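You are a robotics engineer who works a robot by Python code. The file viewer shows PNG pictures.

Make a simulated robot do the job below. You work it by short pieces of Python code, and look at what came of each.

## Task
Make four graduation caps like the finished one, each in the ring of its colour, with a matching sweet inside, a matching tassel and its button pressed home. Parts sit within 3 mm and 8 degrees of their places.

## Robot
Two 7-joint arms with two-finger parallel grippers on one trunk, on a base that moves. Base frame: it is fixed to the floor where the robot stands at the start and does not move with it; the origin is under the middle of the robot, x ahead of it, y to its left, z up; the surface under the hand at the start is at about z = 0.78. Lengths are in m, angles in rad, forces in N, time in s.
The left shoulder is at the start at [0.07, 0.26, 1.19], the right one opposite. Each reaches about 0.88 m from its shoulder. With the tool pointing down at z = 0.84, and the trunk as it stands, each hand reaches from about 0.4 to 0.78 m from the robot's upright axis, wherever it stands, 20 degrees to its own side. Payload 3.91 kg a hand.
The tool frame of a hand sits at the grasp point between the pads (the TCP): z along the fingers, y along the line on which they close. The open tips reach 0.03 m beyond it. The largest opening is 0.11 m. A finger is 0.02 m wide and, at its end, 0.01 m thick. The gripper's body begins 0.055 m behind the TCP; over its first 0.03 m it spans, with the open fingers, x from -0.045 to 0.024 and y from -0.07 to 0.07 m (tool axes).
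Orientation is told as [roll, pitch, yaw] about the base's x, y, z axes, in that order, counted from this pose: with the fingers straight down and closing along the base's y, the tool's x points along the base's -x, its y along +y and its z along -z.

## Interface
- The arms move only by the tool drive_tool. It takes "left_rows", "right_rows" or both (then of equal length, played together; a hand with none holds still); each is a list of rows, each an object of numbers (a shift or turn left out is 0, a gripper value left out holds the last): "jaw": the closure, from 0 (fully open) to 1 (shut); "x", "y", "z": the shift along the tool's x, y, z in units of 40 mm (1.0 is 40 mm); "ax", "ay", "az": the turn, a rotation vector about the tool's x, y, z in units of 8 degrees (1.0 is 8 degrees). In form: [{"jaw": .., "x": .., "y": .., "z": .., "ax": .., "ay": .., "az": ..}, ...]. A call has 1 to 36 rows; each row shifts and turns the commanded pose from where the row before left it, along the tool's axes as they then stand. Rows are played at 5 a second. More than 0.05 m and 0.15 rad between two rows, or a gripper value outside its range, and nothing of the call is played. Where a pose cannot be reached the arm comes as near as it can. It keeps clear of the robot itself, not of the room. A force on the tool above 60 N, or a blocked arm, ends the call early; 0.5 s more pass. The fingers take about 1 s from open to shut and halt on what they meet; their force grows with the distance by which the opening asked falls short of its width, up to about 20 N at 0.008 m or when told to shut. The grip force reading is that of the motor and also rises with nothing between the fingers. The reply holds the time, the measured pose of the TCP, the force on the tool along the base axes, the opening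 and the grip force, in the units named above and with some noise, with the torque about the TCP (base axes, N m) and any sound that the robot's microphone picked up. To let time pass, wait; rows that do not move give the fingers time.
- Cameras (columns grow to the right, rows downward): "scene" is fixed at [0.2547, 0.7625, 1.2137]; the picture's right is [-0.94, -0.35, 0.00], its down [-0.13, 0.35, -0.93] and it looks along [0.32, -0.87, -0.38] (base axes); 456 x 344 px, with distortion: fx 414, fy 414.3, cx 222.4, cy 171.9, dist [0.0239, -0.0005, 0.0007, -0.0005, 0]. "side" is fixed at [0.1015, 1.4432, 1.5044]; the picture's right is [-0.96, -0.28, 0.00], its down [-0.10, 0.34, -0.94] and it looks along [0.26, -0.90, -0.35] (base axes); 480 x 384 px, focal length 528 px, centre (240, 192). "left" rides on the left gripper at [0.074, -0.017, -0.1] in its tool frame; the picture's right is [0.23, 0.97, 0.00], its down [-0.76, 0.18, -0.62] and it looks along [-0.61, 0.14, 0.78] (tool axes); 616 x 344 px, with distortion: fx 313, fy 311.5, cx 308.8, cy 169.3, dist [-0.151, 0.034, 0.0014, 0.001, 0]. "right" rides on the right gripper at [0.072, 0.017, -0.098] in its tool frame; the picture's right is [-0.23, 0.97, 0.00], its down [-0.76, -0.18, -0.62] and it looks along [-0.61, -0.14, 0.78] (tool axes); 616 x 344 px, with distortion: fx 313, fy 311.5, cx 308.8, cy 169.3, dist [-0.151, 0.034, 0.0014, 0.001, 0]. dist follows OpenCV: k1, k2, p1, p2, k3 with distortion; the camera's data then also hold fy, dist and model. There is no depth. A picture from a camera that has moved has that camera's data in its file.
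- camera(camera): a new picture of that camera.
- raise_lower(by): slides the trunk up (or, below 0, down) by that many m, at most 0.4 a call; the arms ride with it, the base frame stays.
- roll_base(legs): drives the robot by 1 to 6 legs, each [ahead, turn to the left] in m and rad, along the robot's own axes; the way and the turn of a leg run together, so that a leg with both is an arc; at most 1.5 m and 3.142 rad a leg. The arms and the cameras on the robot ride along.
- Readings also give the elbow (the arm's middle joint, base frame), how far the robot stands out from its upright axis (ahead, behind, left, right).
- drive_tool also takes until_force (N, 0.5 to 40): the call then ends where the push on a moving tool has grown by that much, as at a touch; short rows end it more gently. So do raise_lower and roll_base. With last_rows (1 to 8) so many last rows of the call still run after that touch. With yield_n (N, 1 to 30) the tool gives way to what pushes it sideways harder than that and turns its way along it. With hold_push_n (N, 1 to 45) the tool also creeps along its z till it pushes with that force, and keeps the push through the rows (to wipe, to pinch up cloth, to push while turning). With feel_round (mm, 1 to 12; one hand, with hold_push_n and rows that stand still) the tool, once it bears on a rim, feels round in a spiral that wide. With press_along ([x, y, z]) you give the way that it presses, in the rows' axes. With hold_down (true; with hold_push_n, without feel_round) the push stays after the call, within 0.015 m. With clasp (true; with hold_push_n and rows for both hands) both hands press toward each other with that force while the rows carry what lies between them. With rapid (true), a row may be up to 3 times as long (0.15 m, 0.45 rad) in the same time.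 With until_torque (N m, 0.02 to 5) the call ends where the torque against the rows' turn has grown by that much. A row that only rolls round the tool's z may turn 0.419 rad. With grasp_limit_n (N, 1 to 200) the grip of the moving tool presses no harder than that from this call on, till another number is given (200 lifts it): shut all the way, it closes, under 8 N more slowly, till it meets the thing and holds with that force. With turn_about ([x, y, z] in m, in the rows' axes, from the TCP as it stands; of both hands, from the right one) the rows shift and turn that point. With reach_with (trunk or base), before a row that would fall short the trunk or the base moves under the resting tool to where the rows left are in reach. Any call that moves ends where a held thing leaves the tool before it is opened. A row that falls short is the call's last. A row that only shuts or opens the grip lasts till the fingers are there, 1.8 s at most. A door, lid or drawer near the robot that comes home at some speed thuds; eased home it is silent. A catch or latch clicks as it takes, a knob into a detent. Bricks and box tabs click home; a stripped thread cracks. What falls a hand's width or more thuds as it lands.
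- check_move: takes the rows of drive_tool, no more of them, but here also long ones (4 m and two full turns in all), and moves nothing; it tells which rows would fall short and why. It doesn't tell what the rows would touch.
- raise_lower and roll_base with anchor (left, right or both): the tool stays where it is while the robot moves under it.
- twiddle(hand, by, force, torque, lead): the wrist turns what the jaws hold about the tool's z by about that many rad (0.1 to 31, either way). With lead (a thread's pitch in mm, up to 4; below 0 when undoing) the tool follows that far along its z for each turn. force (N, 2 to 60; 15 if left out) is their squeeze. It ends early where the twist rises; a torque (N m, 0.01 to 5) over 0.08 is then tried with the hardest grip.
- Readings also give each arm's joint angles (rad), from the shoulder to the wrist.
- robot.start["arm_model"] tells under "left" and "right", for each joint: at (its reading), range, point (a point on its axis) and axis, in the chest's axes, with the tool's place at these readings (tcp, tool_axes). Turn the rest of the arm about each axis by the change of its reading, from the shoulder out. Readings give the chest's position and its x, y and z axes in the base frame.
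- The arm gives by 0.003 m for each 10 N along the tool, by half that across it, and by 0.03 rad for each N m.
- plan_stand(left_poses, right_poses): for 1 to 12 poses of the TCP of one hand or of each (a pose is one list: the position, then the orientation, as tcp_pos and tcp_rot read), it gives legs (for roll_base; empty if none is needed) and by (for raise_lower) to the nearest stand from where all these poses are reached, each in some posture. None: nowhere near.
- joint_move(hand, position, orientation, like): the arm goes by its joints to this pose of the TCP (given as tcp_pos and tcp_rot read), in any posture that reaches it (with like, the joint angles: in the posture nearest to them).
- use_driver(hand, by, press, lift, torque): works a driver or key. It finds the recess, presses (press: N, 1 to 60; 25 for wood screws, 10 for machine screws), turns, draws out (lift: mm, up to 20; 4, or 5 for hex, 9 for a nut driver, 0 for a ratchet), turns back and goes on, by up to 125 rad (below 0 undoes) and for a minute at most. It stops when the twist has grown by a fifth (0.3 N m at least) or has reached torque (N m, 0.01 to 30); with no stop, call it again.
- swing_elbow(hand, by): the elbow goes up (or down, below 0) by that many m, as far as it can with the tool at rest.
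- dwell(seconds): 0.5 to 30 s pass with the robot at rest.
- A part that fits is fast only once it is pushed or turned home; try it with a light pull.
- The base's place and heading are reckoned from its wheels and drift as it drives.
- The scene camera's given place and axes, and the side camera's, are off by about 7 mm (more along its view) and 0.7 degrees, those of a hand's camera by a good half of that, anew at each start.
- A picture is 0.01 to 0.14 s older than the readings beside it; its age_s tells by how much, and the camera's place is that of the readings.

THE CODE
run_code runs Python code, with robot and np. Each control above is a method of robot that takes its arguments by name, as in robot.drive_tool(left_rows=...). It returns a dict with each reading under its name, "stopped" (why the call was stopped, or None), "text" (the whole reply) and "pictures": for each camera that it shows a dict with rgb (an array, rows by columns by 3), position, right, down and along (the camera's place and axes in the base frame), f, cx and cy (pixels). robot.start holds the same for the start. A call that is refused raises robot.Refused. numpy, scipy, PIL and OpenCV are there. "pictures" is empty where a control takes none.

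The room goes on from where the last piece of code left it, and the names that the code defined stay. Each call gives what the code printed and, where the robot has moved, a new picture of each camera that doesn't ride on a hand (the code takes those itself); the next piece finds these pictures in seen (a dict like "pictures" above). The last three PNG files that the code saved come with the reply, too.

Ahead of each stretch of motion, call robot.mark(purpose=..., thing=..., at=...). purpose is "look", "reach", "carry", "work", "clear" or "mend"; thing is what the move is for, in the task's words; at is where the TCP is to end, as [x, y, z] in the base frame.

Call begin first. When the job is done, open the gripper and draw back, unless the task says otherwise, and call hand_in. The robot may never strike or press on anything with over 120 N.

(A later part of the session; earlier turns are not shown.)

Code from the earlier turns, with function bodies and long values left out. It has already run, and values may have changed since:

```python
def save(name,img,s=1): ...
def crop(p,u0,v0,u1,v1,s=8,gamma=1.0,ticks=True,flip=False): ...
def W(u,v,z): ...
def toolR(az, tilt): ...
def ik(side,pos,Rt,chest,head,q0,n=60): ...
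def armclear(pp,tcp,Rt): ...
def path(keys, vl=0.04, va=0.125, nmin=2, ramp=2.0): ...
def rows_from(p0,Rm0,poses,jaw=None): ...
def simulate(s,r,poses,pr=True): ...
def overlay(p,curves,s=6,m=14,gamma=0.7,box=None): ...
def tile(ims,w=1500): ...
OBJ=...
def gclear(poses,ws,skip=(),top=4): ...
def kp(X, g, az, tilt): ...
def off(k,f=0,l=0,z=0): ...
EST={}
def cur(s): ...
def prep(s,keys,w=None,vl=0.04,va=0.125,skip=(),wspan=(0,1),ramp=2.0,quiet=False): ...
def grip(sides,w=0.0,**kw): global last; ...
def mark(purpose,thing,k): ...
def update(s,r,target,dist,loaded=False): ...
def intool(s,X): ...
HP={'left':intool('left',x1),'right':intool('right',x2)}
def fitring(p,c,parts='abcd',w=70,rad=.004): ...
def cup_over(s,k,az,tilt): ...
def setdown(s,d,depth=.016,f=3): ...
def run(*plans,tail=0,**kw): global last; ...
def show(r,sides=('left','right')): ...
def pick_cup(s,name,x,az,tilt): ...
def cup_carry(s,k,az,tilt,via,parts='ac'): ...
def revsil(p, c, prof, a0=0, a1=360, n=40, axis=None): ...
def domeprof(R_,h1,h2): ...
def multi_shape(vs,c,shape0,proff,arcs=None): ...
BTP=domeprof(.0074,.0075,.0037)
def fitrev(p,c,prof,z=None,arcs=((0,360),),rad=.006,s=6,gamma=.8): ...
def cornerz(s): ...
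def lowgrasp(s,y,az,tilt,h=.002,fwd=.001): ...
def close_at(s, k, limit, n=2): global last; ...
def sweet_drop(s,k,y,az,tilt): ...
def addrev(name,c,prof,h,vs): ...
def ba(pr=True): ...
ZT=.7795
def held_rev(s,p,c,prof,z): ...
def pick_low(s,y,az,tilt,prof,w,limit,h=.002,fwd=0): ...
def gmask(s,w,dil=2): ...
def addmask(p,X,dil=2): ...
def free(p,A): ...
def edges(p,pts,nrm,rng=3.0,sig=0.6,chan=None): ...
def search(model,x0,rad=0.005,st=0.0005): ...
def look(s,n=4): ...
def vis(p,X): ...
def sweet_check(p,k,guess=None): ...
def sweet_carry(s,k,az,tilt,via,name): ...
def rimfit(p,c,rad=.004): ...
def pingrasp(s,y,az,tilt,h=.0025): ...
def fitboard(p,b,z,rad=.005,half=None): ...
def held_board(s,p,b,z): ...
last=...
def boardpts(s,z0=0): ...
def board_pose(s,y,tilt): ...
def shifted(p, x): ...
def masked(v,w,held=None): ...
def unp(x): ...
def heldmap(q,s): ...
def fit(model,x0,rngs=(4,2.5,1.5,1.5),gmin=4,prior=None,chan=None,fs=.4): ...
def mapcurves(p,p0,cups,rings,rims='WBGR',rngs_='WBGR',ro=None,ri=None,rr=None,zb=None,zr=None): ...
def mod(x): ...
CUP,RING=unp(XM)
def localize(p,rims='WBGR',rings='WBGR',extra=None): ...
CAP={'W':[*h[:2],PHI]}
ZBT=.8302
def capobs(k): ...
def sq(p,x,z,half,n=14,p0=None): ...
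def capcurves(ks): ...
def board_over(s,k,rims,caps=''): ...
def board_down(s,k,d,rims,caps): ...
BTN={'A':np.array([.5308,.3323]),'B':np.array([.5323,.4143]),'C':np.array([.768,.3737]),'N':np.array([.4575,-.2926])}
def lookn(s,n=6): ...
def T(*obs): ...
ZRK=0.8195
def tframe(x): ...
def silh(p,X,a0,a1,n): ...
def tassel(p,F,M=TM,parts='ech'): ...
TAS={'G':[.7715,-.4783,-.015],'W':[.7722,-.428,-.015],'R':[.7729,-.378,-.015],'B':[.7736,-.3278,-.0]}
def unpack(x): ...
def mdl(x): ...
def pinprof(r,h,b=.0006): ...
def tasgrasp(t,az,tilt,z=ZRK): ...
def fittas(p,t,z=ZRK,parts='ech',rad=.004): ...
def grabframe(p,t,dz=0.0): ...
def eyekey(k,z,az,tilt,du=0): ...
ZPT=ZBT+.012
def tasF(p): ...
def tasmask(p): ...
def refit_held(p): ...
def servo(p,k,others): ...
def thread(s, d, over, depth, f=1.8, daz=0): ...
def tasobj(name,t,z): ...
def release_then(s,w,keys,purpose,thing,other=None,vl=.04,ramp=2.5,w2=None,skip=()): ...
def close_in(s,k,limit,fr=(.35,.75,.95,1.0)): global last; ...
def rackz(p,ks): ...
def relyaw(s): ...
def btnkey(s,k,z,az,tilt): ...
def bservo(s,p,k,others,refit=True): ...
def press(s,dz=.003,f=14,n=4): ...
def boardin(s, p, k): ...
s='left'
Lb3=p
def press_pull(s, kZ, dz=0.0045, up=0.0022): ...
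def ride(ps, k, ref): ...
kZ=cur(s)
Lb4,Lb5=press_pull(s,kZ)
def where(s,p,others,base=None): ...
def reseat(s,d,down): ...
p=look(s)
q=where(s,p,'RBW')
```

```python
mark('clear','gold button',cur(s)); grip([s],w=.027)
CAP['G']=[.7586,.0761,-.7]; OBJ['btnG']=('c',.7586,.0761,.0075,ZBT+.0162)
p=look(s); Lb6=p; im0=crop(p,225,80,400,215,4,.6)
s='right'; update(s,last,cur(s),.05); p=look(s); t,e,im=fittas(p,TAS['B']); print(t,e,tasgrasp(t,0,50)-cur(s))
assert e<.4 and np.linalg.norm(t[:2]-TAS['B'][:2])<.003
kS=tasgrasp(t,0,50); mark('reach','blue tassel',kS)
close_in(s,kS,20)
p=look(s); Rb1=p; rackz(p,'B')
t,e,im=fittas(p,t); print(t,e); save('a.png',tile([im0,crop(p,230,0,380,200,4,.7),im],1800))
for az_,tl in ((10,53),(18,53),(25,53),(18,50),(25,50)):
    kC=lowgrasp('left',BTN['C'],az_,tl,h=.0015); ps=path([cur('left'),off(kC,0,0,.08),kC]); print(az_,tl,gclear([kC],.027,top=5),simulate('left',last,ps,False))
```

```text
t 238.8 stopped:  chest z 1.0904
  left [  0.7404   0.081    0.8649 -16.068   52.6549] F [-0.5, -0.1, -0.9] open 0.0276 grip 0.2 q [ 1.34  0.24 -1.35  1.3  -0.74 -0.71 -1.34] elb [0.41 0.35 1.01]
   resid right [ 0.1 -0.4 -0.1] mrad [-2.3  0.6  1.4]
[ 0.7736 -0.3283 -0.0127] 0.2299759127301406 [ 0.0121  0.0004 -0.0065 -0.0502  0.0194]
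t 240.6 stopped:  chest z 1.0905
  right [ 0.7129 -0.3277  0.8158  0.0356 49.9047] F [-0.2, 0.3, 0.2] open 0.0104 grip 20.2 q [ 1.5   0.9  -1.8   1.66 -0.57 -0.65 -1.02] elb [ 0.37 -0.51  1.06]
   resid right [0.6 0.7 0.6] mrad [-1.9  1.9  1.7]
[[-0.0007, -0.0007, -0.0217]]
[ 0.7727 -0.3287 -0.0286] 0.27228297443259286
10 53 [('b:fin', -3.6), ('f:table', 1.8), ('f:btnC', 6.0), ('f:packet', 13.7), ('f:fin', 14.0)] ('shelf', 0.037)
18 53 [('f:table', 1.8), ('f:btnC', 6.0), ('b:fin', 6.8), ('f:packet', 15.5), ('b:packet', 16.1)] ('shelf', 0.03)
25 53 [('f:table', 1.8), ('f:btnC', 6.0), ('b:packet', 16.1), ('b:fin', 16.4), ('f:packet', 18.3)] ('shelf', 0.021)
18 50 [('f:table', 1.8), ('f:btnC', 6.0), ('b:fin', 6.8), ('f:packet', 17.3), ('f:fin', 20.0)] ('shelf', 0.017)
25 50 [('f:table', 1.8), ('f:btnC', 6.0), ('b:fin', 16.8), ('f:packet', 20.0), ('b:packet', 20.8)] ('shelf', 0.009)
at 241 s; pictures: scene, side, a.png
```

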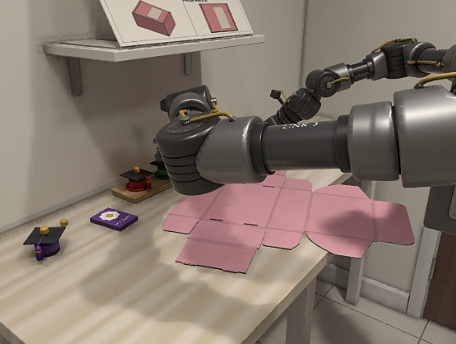

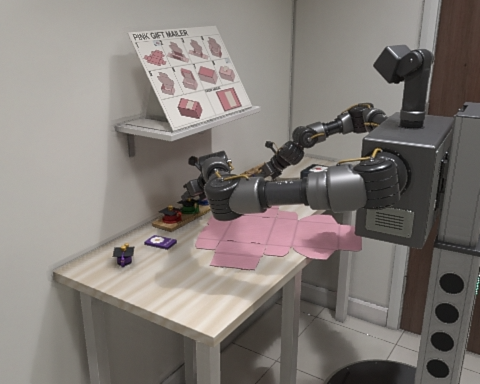

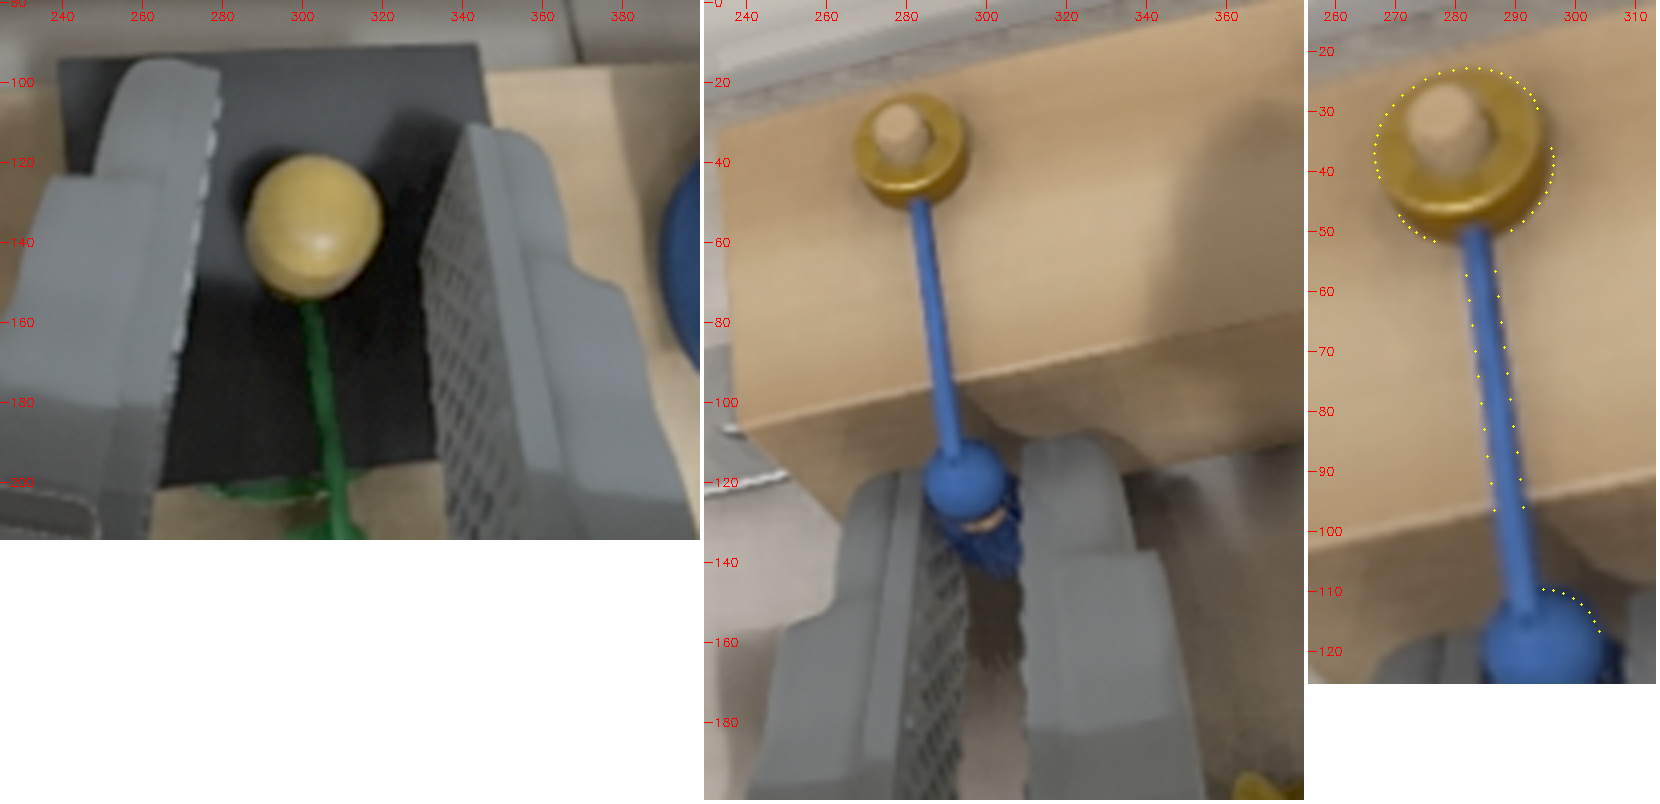

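```python
t,e,_=fittas(Rb1,t,z=ZRK-.0003); HT=grabframe(Rb1,t,-.0003); HP[s]=HT[0]; print(HT[0]); del OBJ['tasB']
az=CAP['B'][2]-relyaw(s); print(CAP['B'],az)
k0=cur(s); kH=eyekey('B',ZPT+.008,az,50,-.002)
keys=[off(k0,0,0,.02),off(k0,0,0,.04),off(k0,-.012,.04,.058),off(kH,-.014,-.06,.022),kH]
aR=prep(s,keys,vl=.03,ramp=3.5)
kl=cur('left'); AZC=25; kC=off(lowgrasp('left',BTN['C'],AZC,53,h=.0015),-.004,0,.021)
aL=prep('left',[off(kl,-.004,0,.018),np.r_[.695,.135,.886,-10,53],np.r_[.705,.29,.862,16,53],kC],vl=.036,ramp=2.5)
print(np.round(aL['ps'],3)); simulate('left',last,aL['ps'],True)
print(robot.check_move(left_rows=rows_from(*EST['left'],aL['ps']))['text'])
```

```text
[0.0417 0.0011 0.0444]
[np.float64(0.7571418048565872), np.float64(-0.02091637238252267), np.float64(-0.6613642574674508)] 0.936525915529191
right 16 rows; arm ('box', 0.044) hand [('f:rack', 2.3), ('f:capB', 6.9), ('f:table', 13.9), ('f:cupB', 14.5)]
left 12 rows; arm ('shelf', 0.038) hand [('f:btnG', 6.0), ('f:cpinG', 10.8), ('f:btnC', 13.5), ('f:capG', 15.2)]
[[  0.74    0.081   0.871 -15.984  52.728]
 [  0.729   0.087   0.884 -15.482  52.768]
 [  0.704   0.113   0.886 -12.701  52.935]
 [  0.695   0.146   0.886  -8.49   53.   ]
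 [  0.696   0.181   0.882  -2.626  53.   ]
 [  0.698   0.216   0.877   3.626  53.   ]
 [  0.701   0.251   0.871   9.793  53.   ]
 [  0.704   0.285   0.863  15.365  53.   ]
 [  0.714   0.318   0.853  19.73   53.   ]
 [  0.731   0.346   0.84   23.172  53.   ]
 [  0.744   0.36    0.831  24.635  53.   ]
 [  0.749   0.365   0.828  25.     53.   ]]
0 [  0.74    0.081   0.871 -15.984  52.728] e 0.000 [ 1.35  0.24 -1.34  1.31 -0.76 -0.71 -1.33] [0.41 0.35 1.01] ('shelf', 0.045)
3 [ 0.695  0.146  0.886 -8.49  53.   ] e 0.000 [ 1.32  0.4  -1.27  1.59 -0.98 -0.88 -1.07] [0.39 0.41 1.01] ('shelf', 0.054)
6 [ 0.701  0.251  0.871  9.793 53.   ] e 0.000 [ 1.29  0.49 -1.23  1.56 -1.11 -1.03 -0.86] [0.38 0.44 1.01] ('shelf', 0.055)
9 [ 0.731  0.346  0.84  23.172 53.   ] e 0.000 [ 1.28  0.54 -1.29  1.35 -0.91 -1.02 -0.94] [0.37 0.46 1.  ] ('shelf', 0.068)
11 [ 0.749  0.365  0.828 25.    53.   ] e 0.000 [ 1.29  0.53 -1.33  1.25 -0.8  -0.97 -1.01] [0.37 0.45 1.  ] ('table', 0.063)
every row is in reach
at 241 s; pictures: scene, side
```

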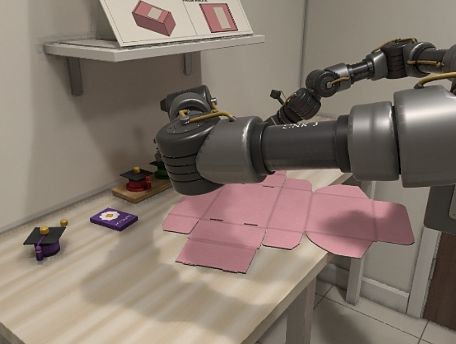

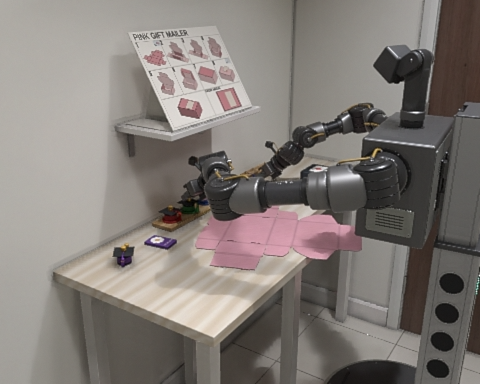

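```python
mark('carry','blue tassel',eyekey('B',ZBT,az,50))
r=run(aR,aL); p=look(s); Rb2=p
d,ze,im,q,yb=servo(p,'B','GBW'); save('a.png',im); save('b.png',p['rgb'],2)
pl=look('left'); save('c.png',pl['rgb'],2)
```

```text
t 244.2 stopped:  chest z 1.0907
  right [ 0.6937 -0.02    0.8477  0.9658 49.9048] F [0.2, 0.2, 0.2] open 0.0104 grip 20.1 q [ 1.55  0.17 -1.72  1.46 -1.16 -0.84 -0.34] elb [ 0.47 -0.26  1.08]
  left [ 0.7478  0.362   0.8292 24.7366 53.1706] F [-0.2, 0.2, -0.5] open 0.0276 grip 0.1 q [ 1.28  0.53 -1.34  1.25 -0.8  -0.98 -1.01] elb [0.37 0.45 1.  ]
   resid right [0.1 0.7 0.8] mrad [-2.1  1.3  1. ]
   resid left [-0.4 -1.6  0.2] mrad [ 0.5 -4.1 -3.5]
   loc [ 0.2  0.7 -0.6] [-1.8  0.7 -0.8] 0.21
board [ 0.7569 -0.021  -0.7223] 0.1 held change mm [ 0.11 -0.04  0.02] deg [ 0.22 -0.24  0.15] 0.14
eye [ 0.7554 -0.0199  0.8501] yaw -0.5 pitch 0.2 d mm [ 1.53 -1.1 ] over pin 7.9
at 244 s; pictures: scene, side, a.png, b.png, c.png
```

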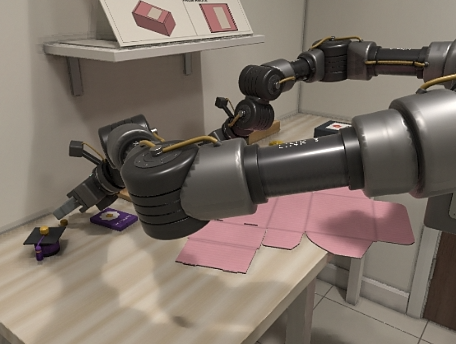

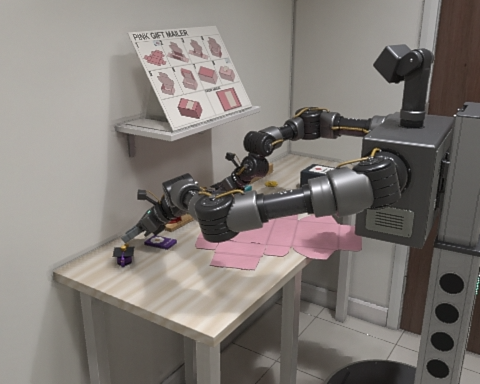

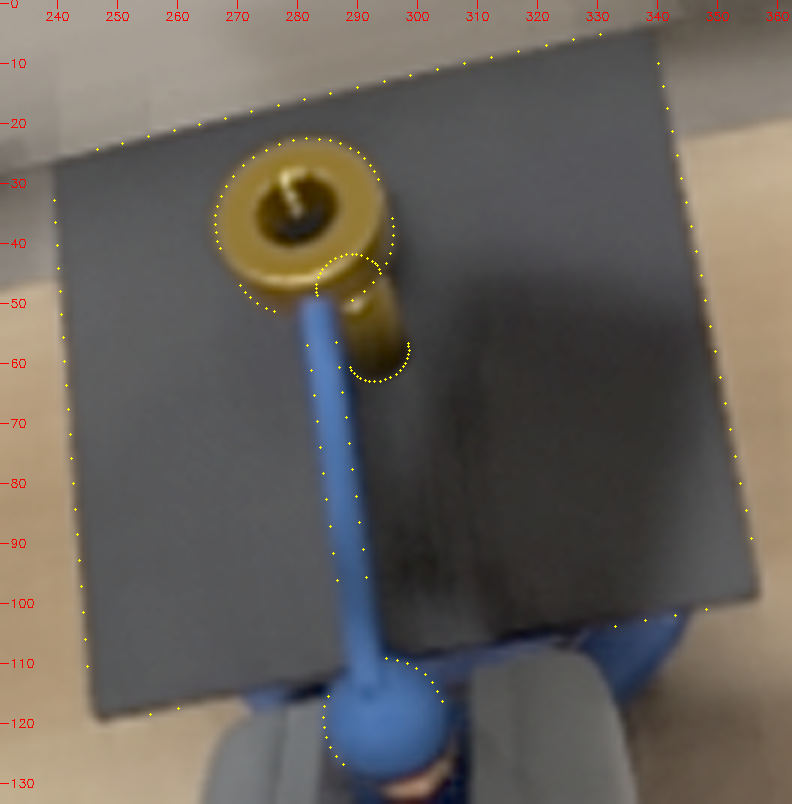

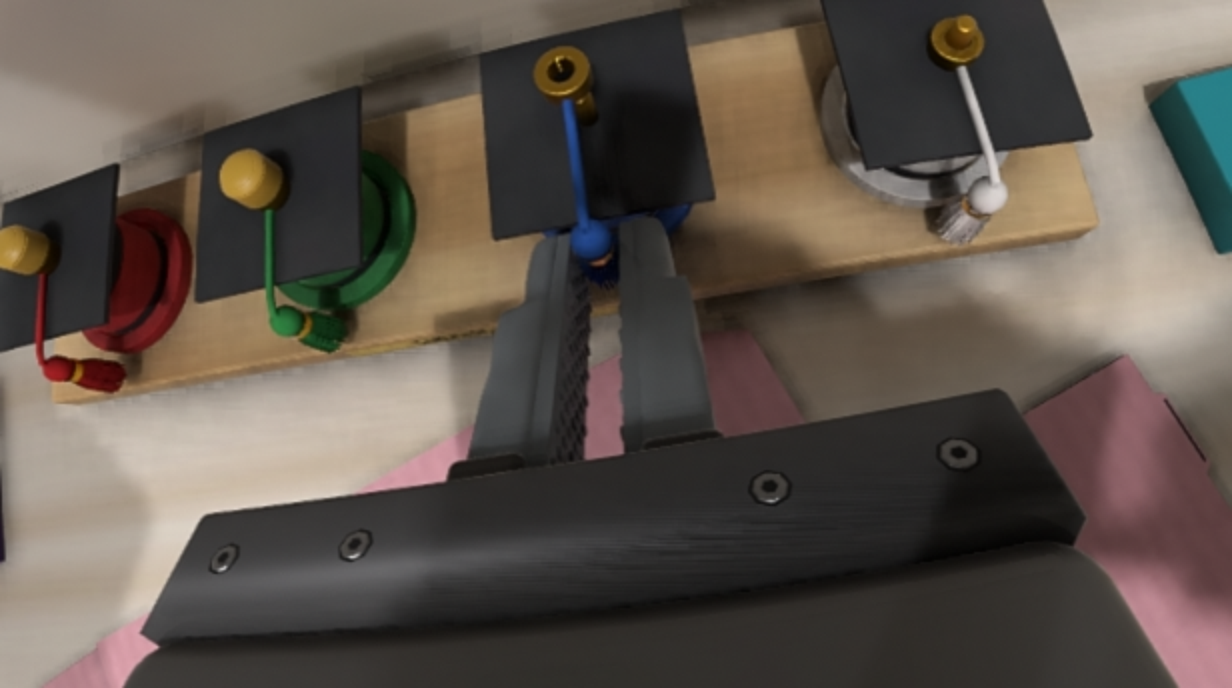

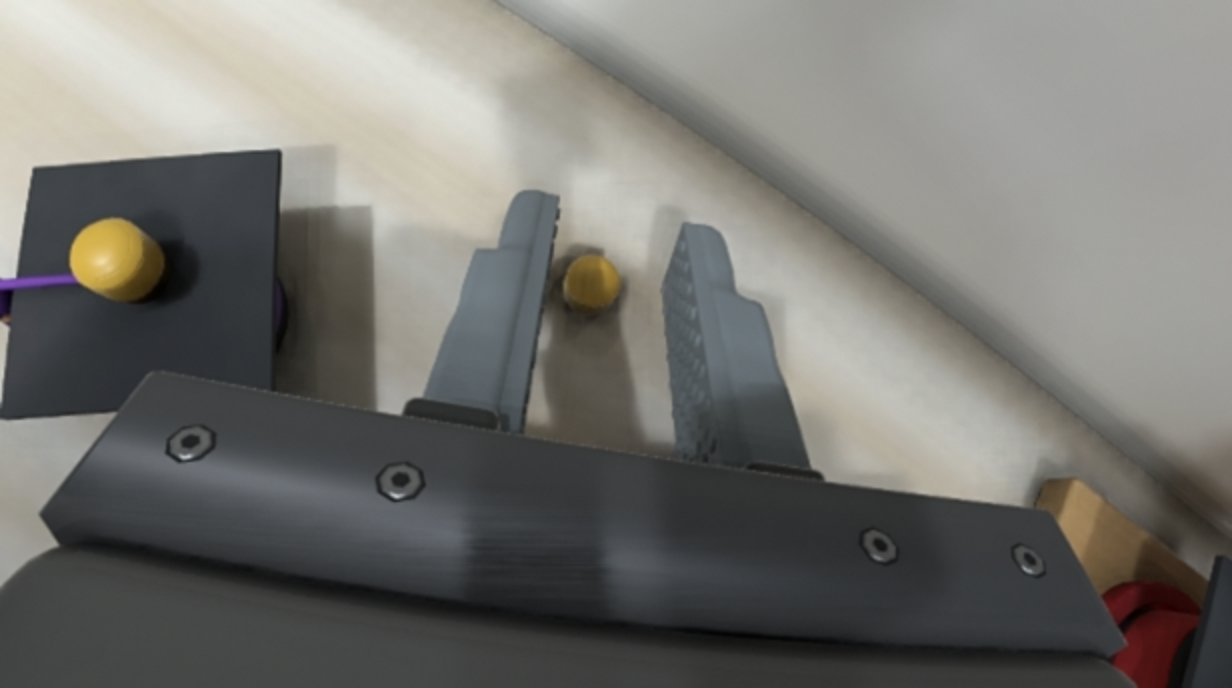

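```python
Lc0=pl
r=thread(s,d,ze-ZPT,.0118)
p=look(s); Rb3=p; d,ze,im,q,yb=servo(p,'B','GBW'); save('a.png',tile([im,crop(p,250,0,330,70,9,.6)],1700))
```

```text
t 247.4 stopped: stopped in row 12 (right hand): the force on the tool changed by as much as was asked; the comm chest z 1.0907
  right [ 0.6955 -0.0222  0.8287  0.9522 50.0193] F [-0.7, 0.4, 0.4] open 0.0104 grip 20.2 q [ 1.52  0.17 -1.74  1.44 -1.1  -0.86 -0.38] elb [ 0.47 -0.26  1.07]
   resid right [-0.2 -0.5 -0. ] mrad [-2.2 -0.2  0.1]
   loc [ 0.3  0.2 -0.9] [-3.4  0.  -1.7] 0.44
board [ 0.7576 -0.0213 -0.8   ] 0.13 held change mm [ 0.08 -0.05  0.02] deg [ 0.28 -0.35  0.12] 0.19
eye [ 0.7569 -0.0216  0.8314] yaw -0.5 pitch 0.4 d mm [0.72 0.29] over pin -10.8
at 247 s; pictures: scene, side, a.png
```

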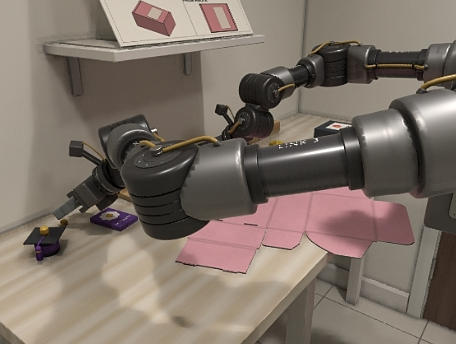

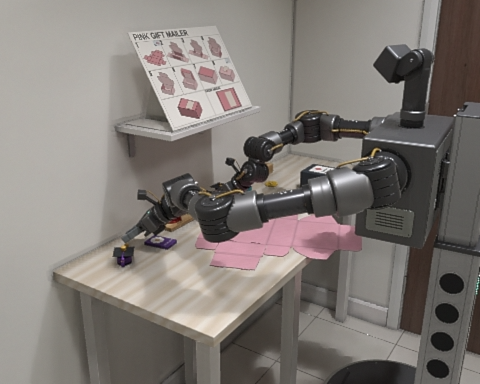

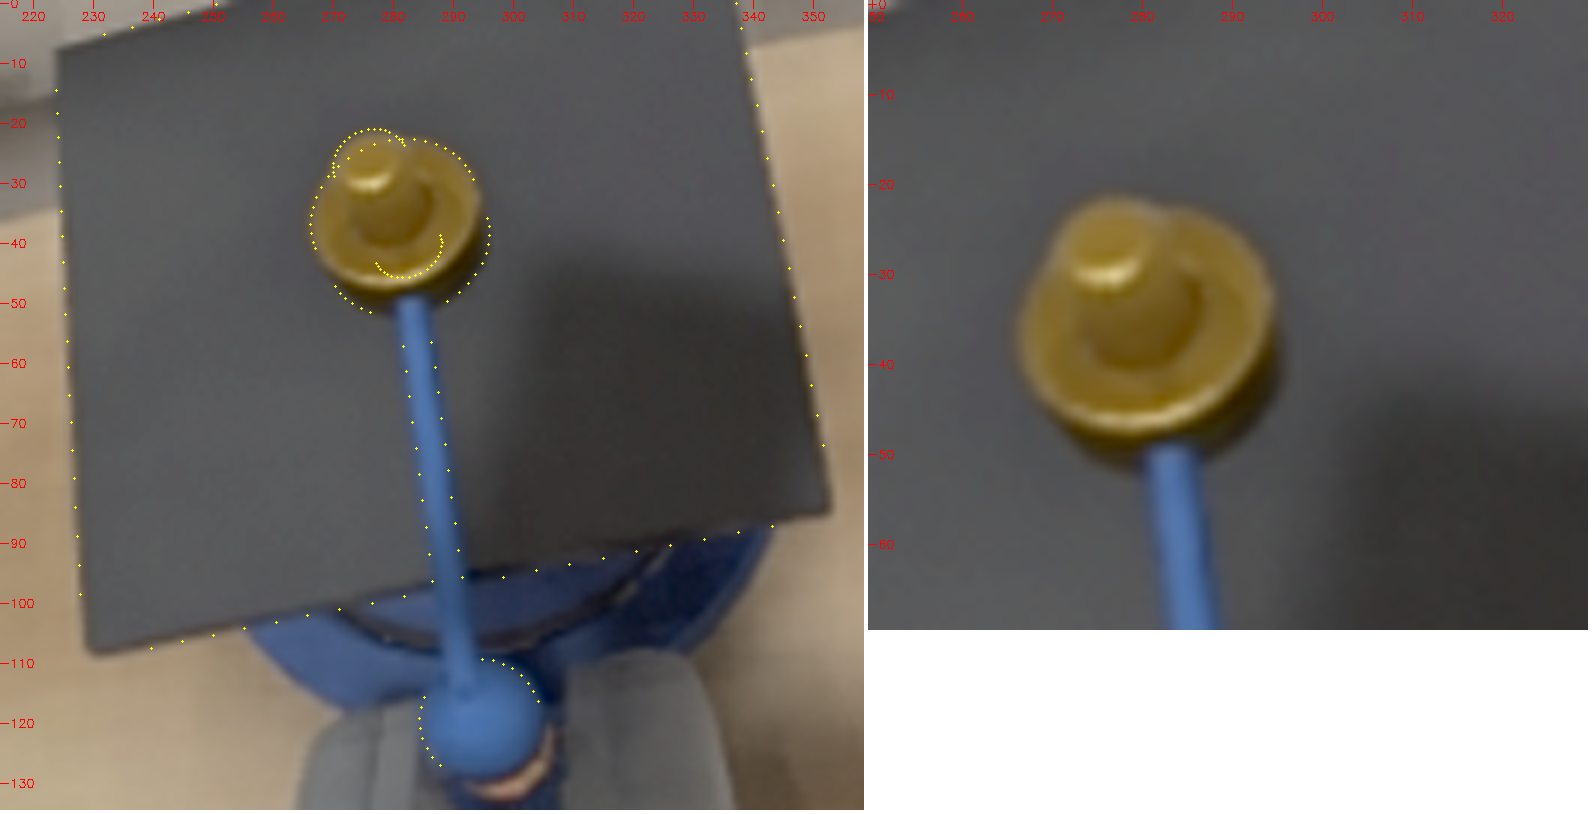

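```python
mark('clear','blue tassel',cur(s)); grip([s],w=.024)
OBJ['tasB']=('c',.757-.039,-.021,.0058,ZBT+.0025)
p=look(s); Rb4=p; im0=crop(p,215,0,365,150,4,.7)
s='left'; update(s,last,cur(s),.03); pl=look(s); y,e,im2=fitrev(pl,BTN['C'],BTP,rad=.004); print(y,e)
save('a.png',tile([im0,im2]))
assert e<.5 and np.linalg.norm(y-np.array(BTN['C']))<.003
mark('reach','gold button',lowgrasp(s,y,AZC,53,h=.0015,fwd=0)); del OBJ['btnC']
im=pick_low(s,y,AZC,53,BTP,.026,20,h=.0015,fwd=0)
save('a.png',tile([im0,im2,im]))
```

```text
t 248.1 stopped:  chest z 1.0907
  right [ 0.6957 -0.022   0.8283  0.8643 50.0195] F [-0.9, -0.6, -0.3] open 0.0244 grip 0.0 q [ 1.52  0.17 -1.74  1.44 -1.1  -0.86 -0.38] elb [ 0.47 -0.26  1.07]
   resid left [-0.2 -0.8  0.1] mrad [ 0.2 -2.2 -1.9]
[0.7696 0.3756] 0.749602337035762
Traceback (most recent call last):
  File "code131", line 6, in <module>
    assert e<.5 and np.linalg.norm(y-np.array(BTN['C']))<.003
           ^^^^^^^^^^^^^^^^^^^^^^^^^^^^^^^^^^^^^^^^^^^^^^^^^^
AssertionError
at 248 s; pictures: scene, side, a.png
```

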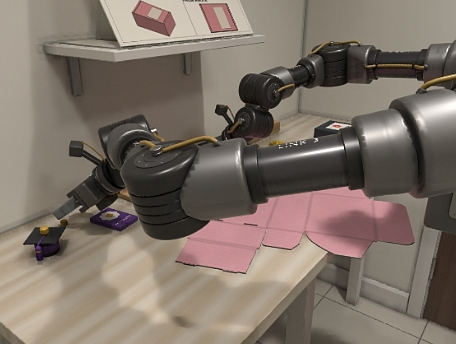

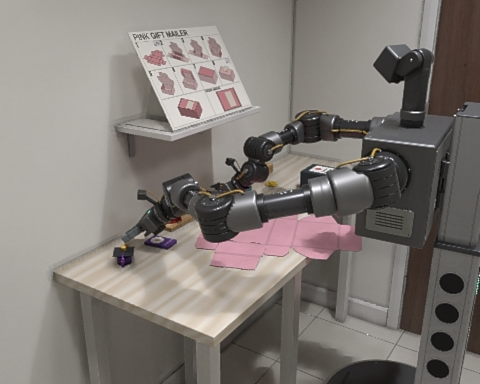

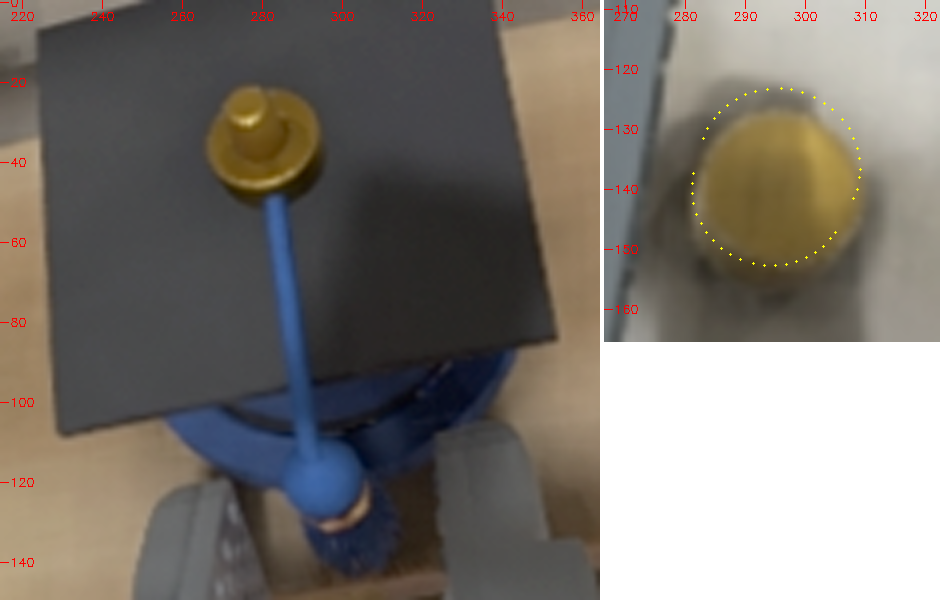

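```python
def yellow(p):
    q=dict(p); a=p['rgb'].astype(np.float32); yv=np.clip(((a[...,0]+a[...,1])/2-a[...,2])/(a.sum(2)/3+20)*200,0,255); q['rgb']=np.repeat(yv[...,None],3,2).astype(np.uint8); return q
def fitbtn(p,c,rad=.003):
    y0,e0,_=fitrev(yellow(p),c,BTP,rad=rad,arcs=((200,380),))
    m=lambda y:[(p,revsil(p,(y[0],y[1],ZT),BTP,0,360,44))]
    y,e=fit(m,y0,rngs=(1.2,1.2),gmin=2); print('yellow fit',np.round(y0,4),round(e0,2),'edge fit',np.round(y,4),round(e,2))
    return y,e,overlay(p,[m(y)[0][1][0]],6,14,.8)
y,e,im2=fitbtn(pl,BTN['C']); save('a.png',tile([im2,crop(yellow(pl),267,109,324,170,6)]))
```

```text
yellow fit [0.7675 0.3739] 0.15 edge fit [0.7677 0.3744] 0.26
at 248 s; pictures: a.png
```

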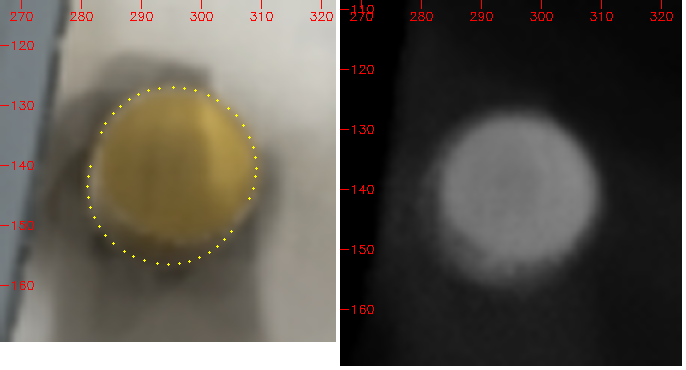

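```python
def pick_btn(s,y,az,tilt,h=.0015):
    kS=lowgrasp(s,y,az,tilt,h=h,fwd=0); mark('reach','gold button',kS)
    a=prep(s,[off(kS,0,0,.009),kS],w=.026,vl=.008,wspan=(0,.5)); r=run(a,until_force=2.5); print('corner z',cornerz(s))
    p=look(s); y2,e,im2=fitbtn(p,y,.002); k=lowgrasp(s,y2,az,tilt,h=h,fwd=0); d=k-cur(s); print(d)
    if e>.6 or np.abs(d[:3]).max()>.004: save('a.png',im2); raise RuntimeError('look')
    if np.abs(d[:3]).max()<.0008 and not r['stopped']: grip([s],grasp_limit_n=20)
    else: close_at(s,k,20,1)
    p=look(s); m=lambda y:[(p,revsil(p,(y[0],y[1],ZT),BTP,a0,a1,14)) for a0,a1 in ((50,130),(230,310))]
    y3,e=fit(m,y2,rngs=(2,1.2),gmin=2); HP[s]=intool(s,(*y3,ZT)); print(y3,e,HP[s]); HP[s][1]=np.clip(HP[s][1],-.0002,0)
    return tile([im2,overlay(p,[c[1][0] for c in m(y3)],6,14,.8)])
del OBJ['btnC']
im=pick_btn(s,y,AZC,53); save('a.png',im)
```

```text
left 5 rows; arm ('table', 0.042) hand [('f:table', 1.8), ('b:packet', 16.1), ('b:fin', 16.8), ('f:packet', 17.6)]
t 249.6 stopped:  chest z 1.0907
  left [ 0.7534  0.3655  0.8067 24.9544 53.1132] F [-0.3, 0.2, -0.3] open 0.0266 grip 0.0 q [ 1.27  0.52 -1.38  1.22 -0.71 -0.95 -1.05] elb [0.37 0.45 1.  ]
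   resid left [ 1.1 -0.2 -0.5] mrad [-0.3 -3.4 -2.2]
corner z 0.781382121496155
yellow fit [0.7672 0.3738] 0.06 edge fit [0.7674 0.3738] 0.23
[-0.0006 -0.0005  0.0001  0.0338 -0.0506]
t 250.5 stopped:  chest z 1.0907
  left [ 0.7511  0.3665  0.8071 24.7479 53.2279] F [-0.7, -0.3, 0.4] open 0.0139 grip 20.4 q [ 1.27  0.53 -1.38  1.22 -0.71 -0.95 -1.04] elb [0.37 0.45 1.  ]
[0.7671 0.3738] 0.19325762035530564 [-0.0114  0.0001  0.0303]
at 250 s; pictures: scene, side, a.png
```

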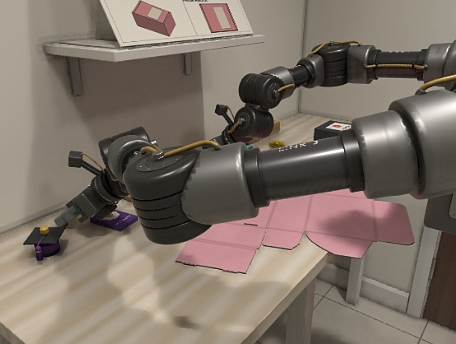

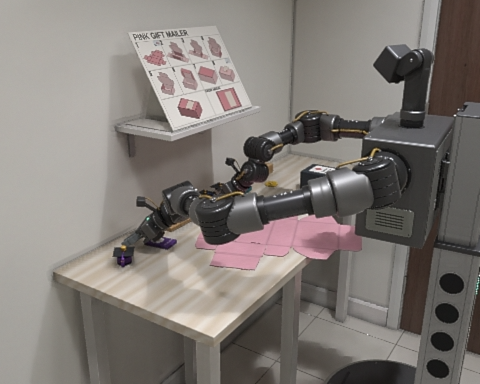

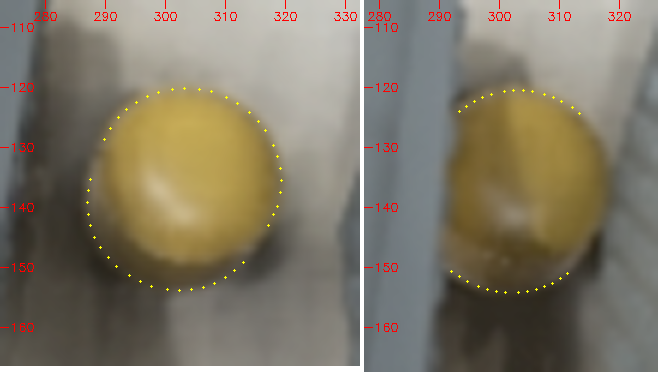

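```python
HPn=np.array([-.0108,0,.031])
def trial(s,keys,dz=0,lab=''):
    r=dict(last); r['chest position']=list(np.array(last['chest position'])+[0,0,dz])
    q=np.array(r[s+'_joint angles']); worst=('',9); emax=0; out=[]
    kk=cur(s)
    for k in keys:
        for p_ in path([kk,k]):
            Rt=toolR(p_[3],p_[4]); q,e,pp=ik(s,W(*p_[:3]),Rt,np.array(r['chest position']),r['robot x, y, heading'][2],q); c=armclear(pp,W(*p_[:3]),Rt); emax=max(emax,e)
            if c[1]<worst[1]: worst=c
        kk=k; out.append((np.round(q,2).tolist(),round(e,4)))
    print(lab,'emax %.4f'%emax,worst); return out
for az_,tl in ((-50,55),(-45,57),(-55,57)):
    kN=lowgrasp('left',BTN['N'],az_,tl,h=.0015); 
    for azw in (-25,-35):
        kW=kp((*CAP['W'][:2],ZBT+.005),HPn,azw,tl)
        o=trial('left',[np.r_[.7,0,.88,-20,53],off(kN,0,0,.05),kN,off(kN,0,0,.06),off(kW,0,0,.014),kW],lab=f'L {az_} {tl} {azw}'); print('   N',o[2],'W',o[4],o[5],gclear([kN],.027,top=3))
for dz in (0,.06,.12):
  for az_,tl in ((0,50),(-20,50),(15,50)):
    kN=lowgrasp('right',BTN['N'],az_,tl,h=.0015); kW=kp((*CAP['W'][:2],ZBT+.005),HPn,5,tl)
    o=trial('right',[np.r_[.66,-.05,.86,0,50],off(kN,0,0,.05),kN,off(kN,0,0,.06),off(kW,0,0,.014),kW],dz,lab=f'R dz {dz} {az_} {tl}'); print('   N',o[2],'W',o[5],gclear([kN],.027,top=3))
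```

```text
L -50 55 -25 emax 0.0001 ('table', 0.039)
   N ([1.23, -0.34, -1.68, 1.48, -0.56, -0.9, -1.31], np.float64(0.0001)) W ([1.4, -0.18, -1.46, 0.9, -0.6, -0.58, -1.42], np.float64(0.0)) ([1.38, -0.18, -1.48, 0.89, -0.57, -0.58, -1.44], np.float64(0.0001)) [('f:table', 1.8), ('f:btnN', 6.0), ('b:table', 21.5)]
L -50 55 -35 emax 0.0001 ('table', 0.039)
   N ([1.23, -0.34, -1.68, 1.48, -0.56, -0.9, -1.31], np.float64(0.0001)) W ([1.41, -0.13, -1.47, 0.9, -0.58, -0.39, -1.54], np.float64(0.0)) ([1.39, -0.13, -1.49, 0.89, -0.55, -0.38, -1.56], np.float64(0.0001)) [('f:table', 1.8), ('f:btnN', 6.0), ('b:table', 21.5)]
L -45 57 -25 emax 0.0001 ('table', 0.035)
   N ([1.24, -0.37, -1.73, 1.48, -0.54, -0.99, -1.22], np.float64(0.0)) W ([1.38, -0.16, -1.46, 0.95, -0.55, -0.61, -1.45], np.float64(0.0)) ([1.36, -0.16, -1.48, 0.93, -0.51, -0.61, -1.46], np.float64(0.0001)) [('f:table', 1.8), ('f:btnN', 6.0), ('b:table', 18.4)]
L -45 57 -35 emax 0.0001 ('table', 0.035)
   N ([1.24, -0.37, -1.73, 1.48, -0.54, -0.99, -1.22], np.float64(0.0)) W ([1.39, -0.11, -1.47, 0.94, -0.53, -0.41, -1.56], np.float64(0.0)) ([1.37, -0.11, -1.49, 0.93, -0.5, -0.41, -1.58], np.float64(0.0001)) [('f:table', 1.8), ('f:btnN', 6.0), ('b:table', 18.4)]
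L -55 57 -25 emax 0.0001 ('table', 0.035)
   N ([1.22, -0.29, -1.7, 1.51, -0.44, -0.82, -1.45], np.float64(0.0001)) W ([1.38, -0.16, -1.47, 0.95, -0.55, -0.61, -1.44], np.float64(0.0)) ([1.37, -0.16, -1.49, 0.93, -0.51, -0.6, -1.45], np.float64(0.0001)) [('f:table', 1.8), ('f:btnN', 6.0), ('b:table', 18.4)]
L -55 57 -35 emax 0.0001 ('table', 0.035)
   N ([1.22, -0.29, -1.7, 1.51, -0.44, -0.82, -1.45], np.float64(0.0001)) W ([1.39, -0.11, -1.48, 0.94, -0.53, -0.41, -1.55], np.float64(0.0)) ([1.37, -0.11, -1.5, 0.93, -0.5, -0.4, -1.57], np.float64(0.0001)) [('f:table', 1.8), ('f:btnN', 6.0), ('b:table', 18.4)]
R dz 0 0 50 emax 0.0563 ('shelf', 0.015)
   N ([1.39, 1.17, -2.13, 2.48, 0.0, -1.31, -1.31], np.float64(0.0233)) W ([1.85, 0.3, -2.26, 1.54, -0.66, -0.54, -0.39], np.float64(0.0001)) [('f:table', 1.8), ('f:btnN', 6.0), ('b:table', 29.3)]
R dz 0 -20 50 emax 0.0598 ('shelf', 0.015)
   N ([1.88, 0.36, -2.53, 2.48, -1.43, -0.92, 1.07], np.float64(0.0569)) W ([1.83, 0.31, -2.23, 1.54, -0.68, -0.55, -0.42], np.float64(0.0001)) [('f:table', 1.8), ('f:btnN', 6.0), ('b:table', 29.3)]
R dz 0 15 50 emax 0.0379 ('shelf', 0.017)
   N ([1.28, 1.35, -1.99, 2.48, -0.0, -0.96, -1.6], np.float64(0.0096)) W ([1.91, 0.23, -2.41, 1.55, -0.58, -0.49, -0.3], np.float64(0.0001)) [('f:table', 1.8), ('f:btnN', 6.0), ('b:box', 13.3)]
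R dz 0.06 0 50 emax 0.0884 ('table', -0.002)
   N ([-0.22, 0.69, -0.2, 2.43, -0.22, -1.25, -2.18], np.float64(0.0001)) W ([0.62, 0.03, -0.33, 1.51, 0.15, -1.25, -2.97], np.float64(0.0001)) [('f:table', 1.8), ('f:btnN', 6.0), ('b:table', 29.3)]
R dz 0.06 -20 50 emax 0.0575 ('shelf', 0.011)
   N ([1.66, 0.41, -2.54, 2.33, -1.43, -1.12, 1.0], np.float64(0.056)) W ([1.74, 0.28, -2.3, 1.48, -0.56, -0.59, -0.44], np.float64(0.0001)) [('f:table', 1.8), ('f:btnN', 6.0), ('b:table', 29.3)]
R dz 0.06 15 50 emax 0.0096 ('shelf', 0.011)
   N ([0.73, 1.28, -1.65, 2.39, 0.36, -0.93, -1.99], np.float64(0.0)) W ([1.66, 0.34, -2.13, 1.47, -0.62, -0.64, -0.57], np.float64(0.0001)) [('f:table', 1.8), ('f:btnN', 6.0), ('b:box', 13.3)]
R dz 0.12 0 50 emax 0.0059 ('shelf', 0.01)
   N ([1.41, 0.52, -2.53, 2.27, -1.31, -1.6, 0.58], np.float64(0.0001)) W ([1.56, 0.3, -2.22, 1.38, -0.48, -0.65, -0.6], np.float64(0.0001)) [('f:table', 1.8), ('f:btnN', 6.0), ('b:table', 29.3)]
R dz 0.12 -20 50 emax 0.0560 ('shelf', 0.009)
   N ([1.47, 0.39, -2.54, 2.16, -1.44, -1.25, 1.0], np.float64(0.047)) W ([1.65, 0.2, -2.44, 1.38, -0.42, -0.6, -0.41], np.float64(0.0001)) [('f:table', 1.8), ('f:btnN', 6.0), ('b:table', 29.3)]
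R dz 0.12 15 50 emax 0.0001 ('shelf', 0.01)
   N ([1.1, 1.09, -2.38, 2.23, 0.85, -0.84, -2.09], np.float64(0.0001)) W ([1.56, 0.3, -2.22, 1.38, -0.48, -0.66, -0.6], np.float64(0.0001)) [('f:table', 1.8), ('f:btnN', 6.0), ('b:box', 13.3)]
at 250 s; pictures: none, as the robot has not moved
```

```python
kr=cur('right'); kPark=np.r_[.655,-.44,.93,12,50]
aR=prep('right',[off(kr,-.016,0,.010),off(kr,-.030,-.03,.022),np.r_[.66,-.25,.875,5,50],kPark],vl=.04,ramp=2.5)
k0=cur(s); kH=btnkey(s,'B',ZPT+.007,-22,53)
aL=prep(s,[off(k0,-.002,0,.025),np.r_[.712,.29,.868,16,53],np.r_[.695,.14,.888,-6,53],np.r_[.715,.025,.89,-19,53],kH],vl=.038,ramp=2.5); print(np.round(aL['ps'],3))
mark('carry','gold button',btnkey(s,'B',ZBT+.005,-22,53))
n=max(len(aL['ps']),len(aR['ps'])); pad=lambda R:R+[{'x':0.0}]*(n-len(R))
print(robot.check_move(left_rows=pad(rows_from(*EST['left'],aL['ps'])),right_rows=pad(rows_from(*EST['right'],aR['ps'])))['text'])
```

```text
right 14 rows; arm ('shelf', 0.062) hand [('f:tasB', 6.1), ('f:stand', 11.4), ('f:capB', 12.2), ('f:cupB', 19.2)]
left 14 rows; arm ('shelf', 0.036) hand [('f:table', 9.3), ('f:cpinB', 9.6), ('f:capB', 20.7), ('b:fin', 20.8)]
[[  0.751   0.366   0.814  24.966  53.051]
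 [  0.748   0.364   0.836  24.793  53.049]
 [  0.731   0.335   0.854  21.537  53.023]
 [  0.716   0.303   0.865  17.57   53.002]
 [  0.707   0.267   0.873  12.752  53.   ]
 [  0.702   0.23    0.879   7.156  53.   ]
 [  0.698   0.192   0.884   1.41   53.   ]
 [  0.695   0.155   0.887  -4.077  53.   ]
 [  0.696   0.117   0.889  -8.893  53.   ]
 [  0.701   0.079   0.889 -13.348  53.   ]
 [  0.71    0.042   0.89  -17.373  53.   ]
 [  0.723   0.007   0.887 -20.512  53.   ]
 [  0.736  -0.01    0.88  -21.781  53.   ]
 [  0.741  -0.014   0.877 -22.     53.   ]]
every row is in reach
at 250 s; pictures: scene, side
```

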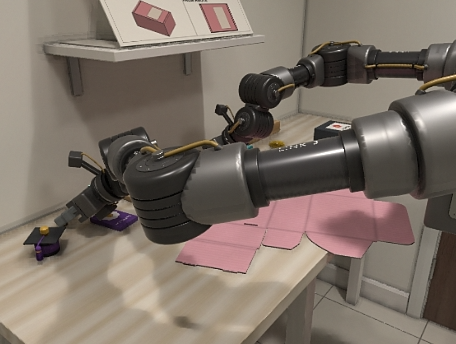

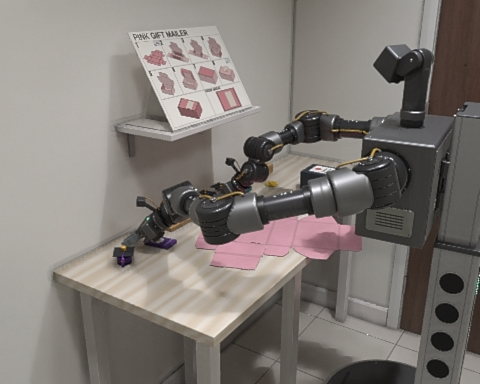

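```python
r=run(aL,aR); p=look(s); Lc2=p
d,ze,im,q,yb=bservo(s,p,'B','RGBW',False); save('a.png',im); save('b.png',p['rgb'],2)
```

```text
t 253.7 stopped:  chest z 1.0906
  left [  0.7418  -0.015    0.8772 -21.8322  53.2285] F [-0.3, -0.3, -0.4] open 0.0139 grip 20.0 q [ 1.37  0.04 -1.36  1.13 -0.71 -0.66 -1.41] elb [0.42 0.28 1.02]
  right [ 0.6557 -0.4404  0.9289 11.8116 49.9046] F [-0.4, -0.4, 0.5] open 0.0244 grip 0.0 q [ 1.64  1.28 -1.61  1.77 -0.75 -0.26 -1.32] elb [ 0.25 -0.6   1.1 ]
   resid left [ 1.  -0.2  0.4] mrad [ 2.3 -4.7  2.4]
   resid right [ 0.6 -0.1 -0.3] mrad [ 1.3  0.4 -2.1]
   loc [ 1.  -0.2  0.4] [ 0.1 -0.5 -0.6] 0.26
board [ 0.7574 -0.0215 -0.9037] 0.06 button [ 0.7586 -0.0212  0.8498] refit shift mm [ 0.04 -0.4 ] 0.23
d mm [-1.24 -0.3 ] over pin 7.6
at 254 s; pictures: scene, side, a.png, b.png
```

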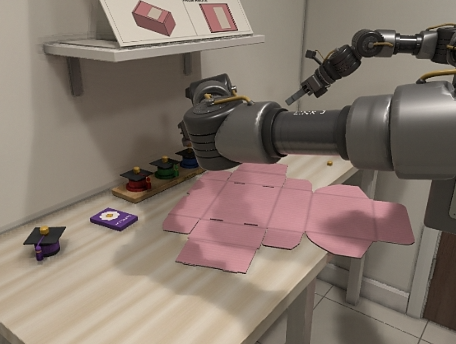

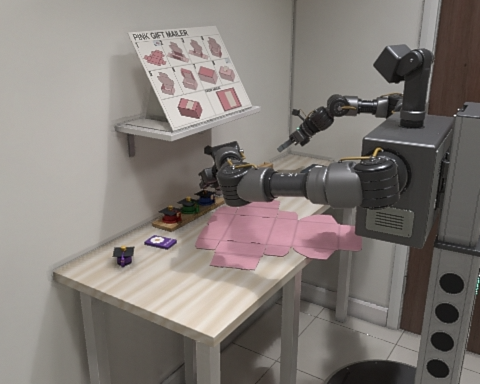

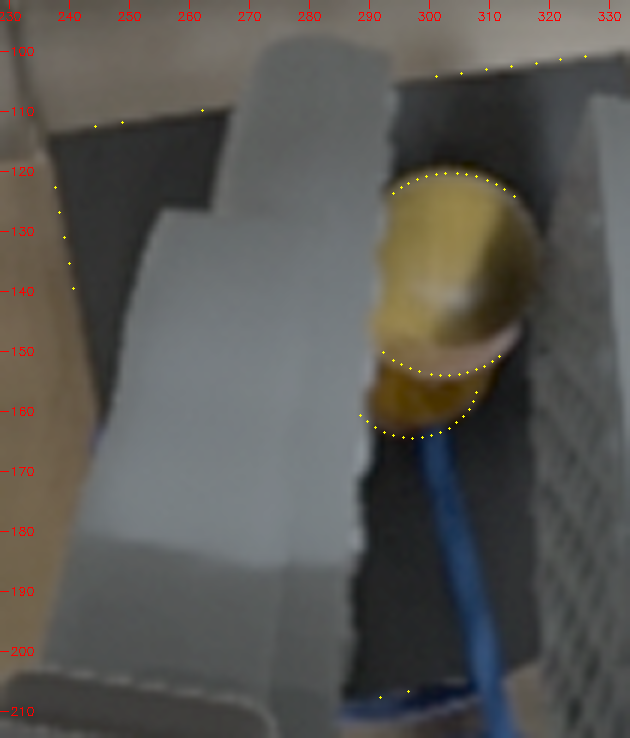

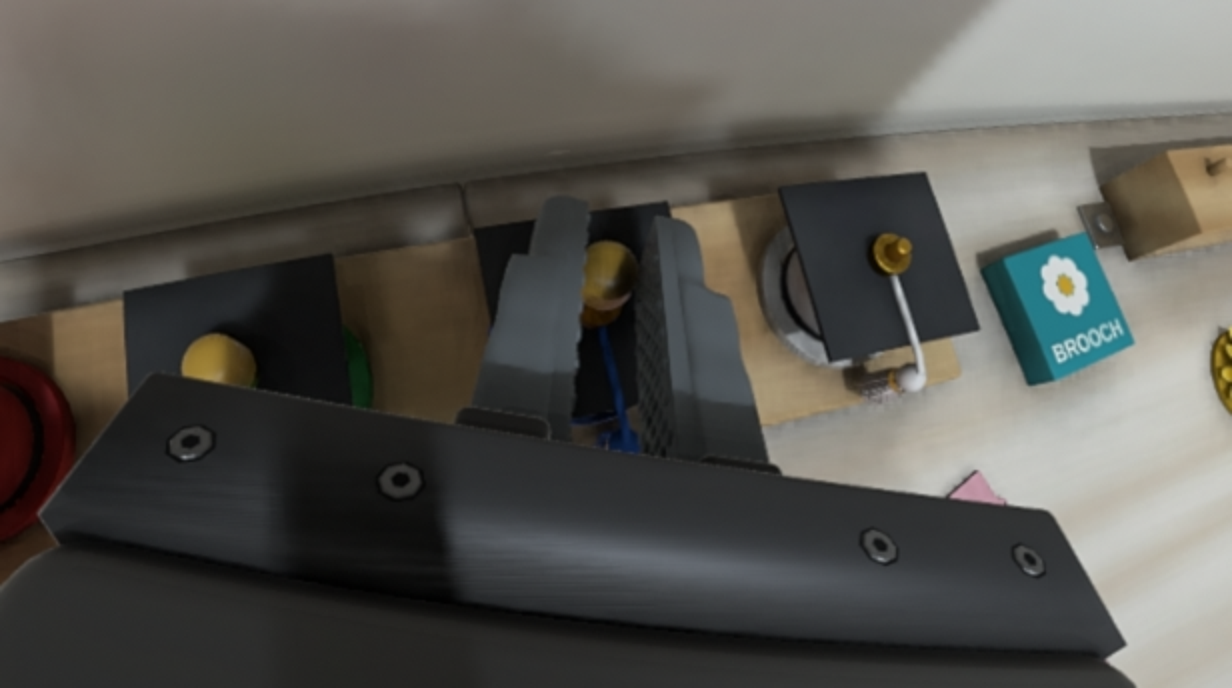

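```python
CAP['B']=[.7574,-.0215,-.85]
kA=cur(s)
r=thread(s,d,ze-ZPT,.0072,f=3); print([l for l in r['text'].split('\n') if 'heard' in l or 'stop' in l])
print('travel',np.round(1000*(cur(s)-kA)[:3],1))
p=look(s); Lc3=p; d,ze,im,q,yb=bservo(s,p,'B','GBW',False); save('a.png',im)
```

```text
t 256.3 stopped: stopped in row 10 (left hand): the force on the tool changed by as much as was asked; the comma chest z 1.0906
  left [  0.7401  -0.0157   0.8641 -21.7747  53.2857] F [0.9, 0.3, 0.6] open 0.0139 grip 20.5 q [ 1.35  0.04 -1.38  1.14 -0.68 -0.67 -1.42] elb [0.42 0.28 1.01]
  >> ['heard: snap']
   resid left [-0.1 -0.6 -0. ] mrad [ 0.  -6.3  3.5]
['heard: snap', "stopped in row 10 (left hand): the force on the tool changed by as much as was asked; the commanded pose now lies on the row's line, as far along as the tool got"]
travel [ -1.3  -0.5 -11.8]
   loc [-0.1 -0.2 -0.3] [-0.7  0.9 -0.1] 0.26
board [ 0.7568 -0.0219 -1.1612] 0.13 button [ 0.7564 -0.0217  0.8373] refit shift mm [ 0.05 -0.36] 0.21
d mm [ 0.44 -0.13] over pin -4.9
at 256 s; pictures: scene, side, a.png
```

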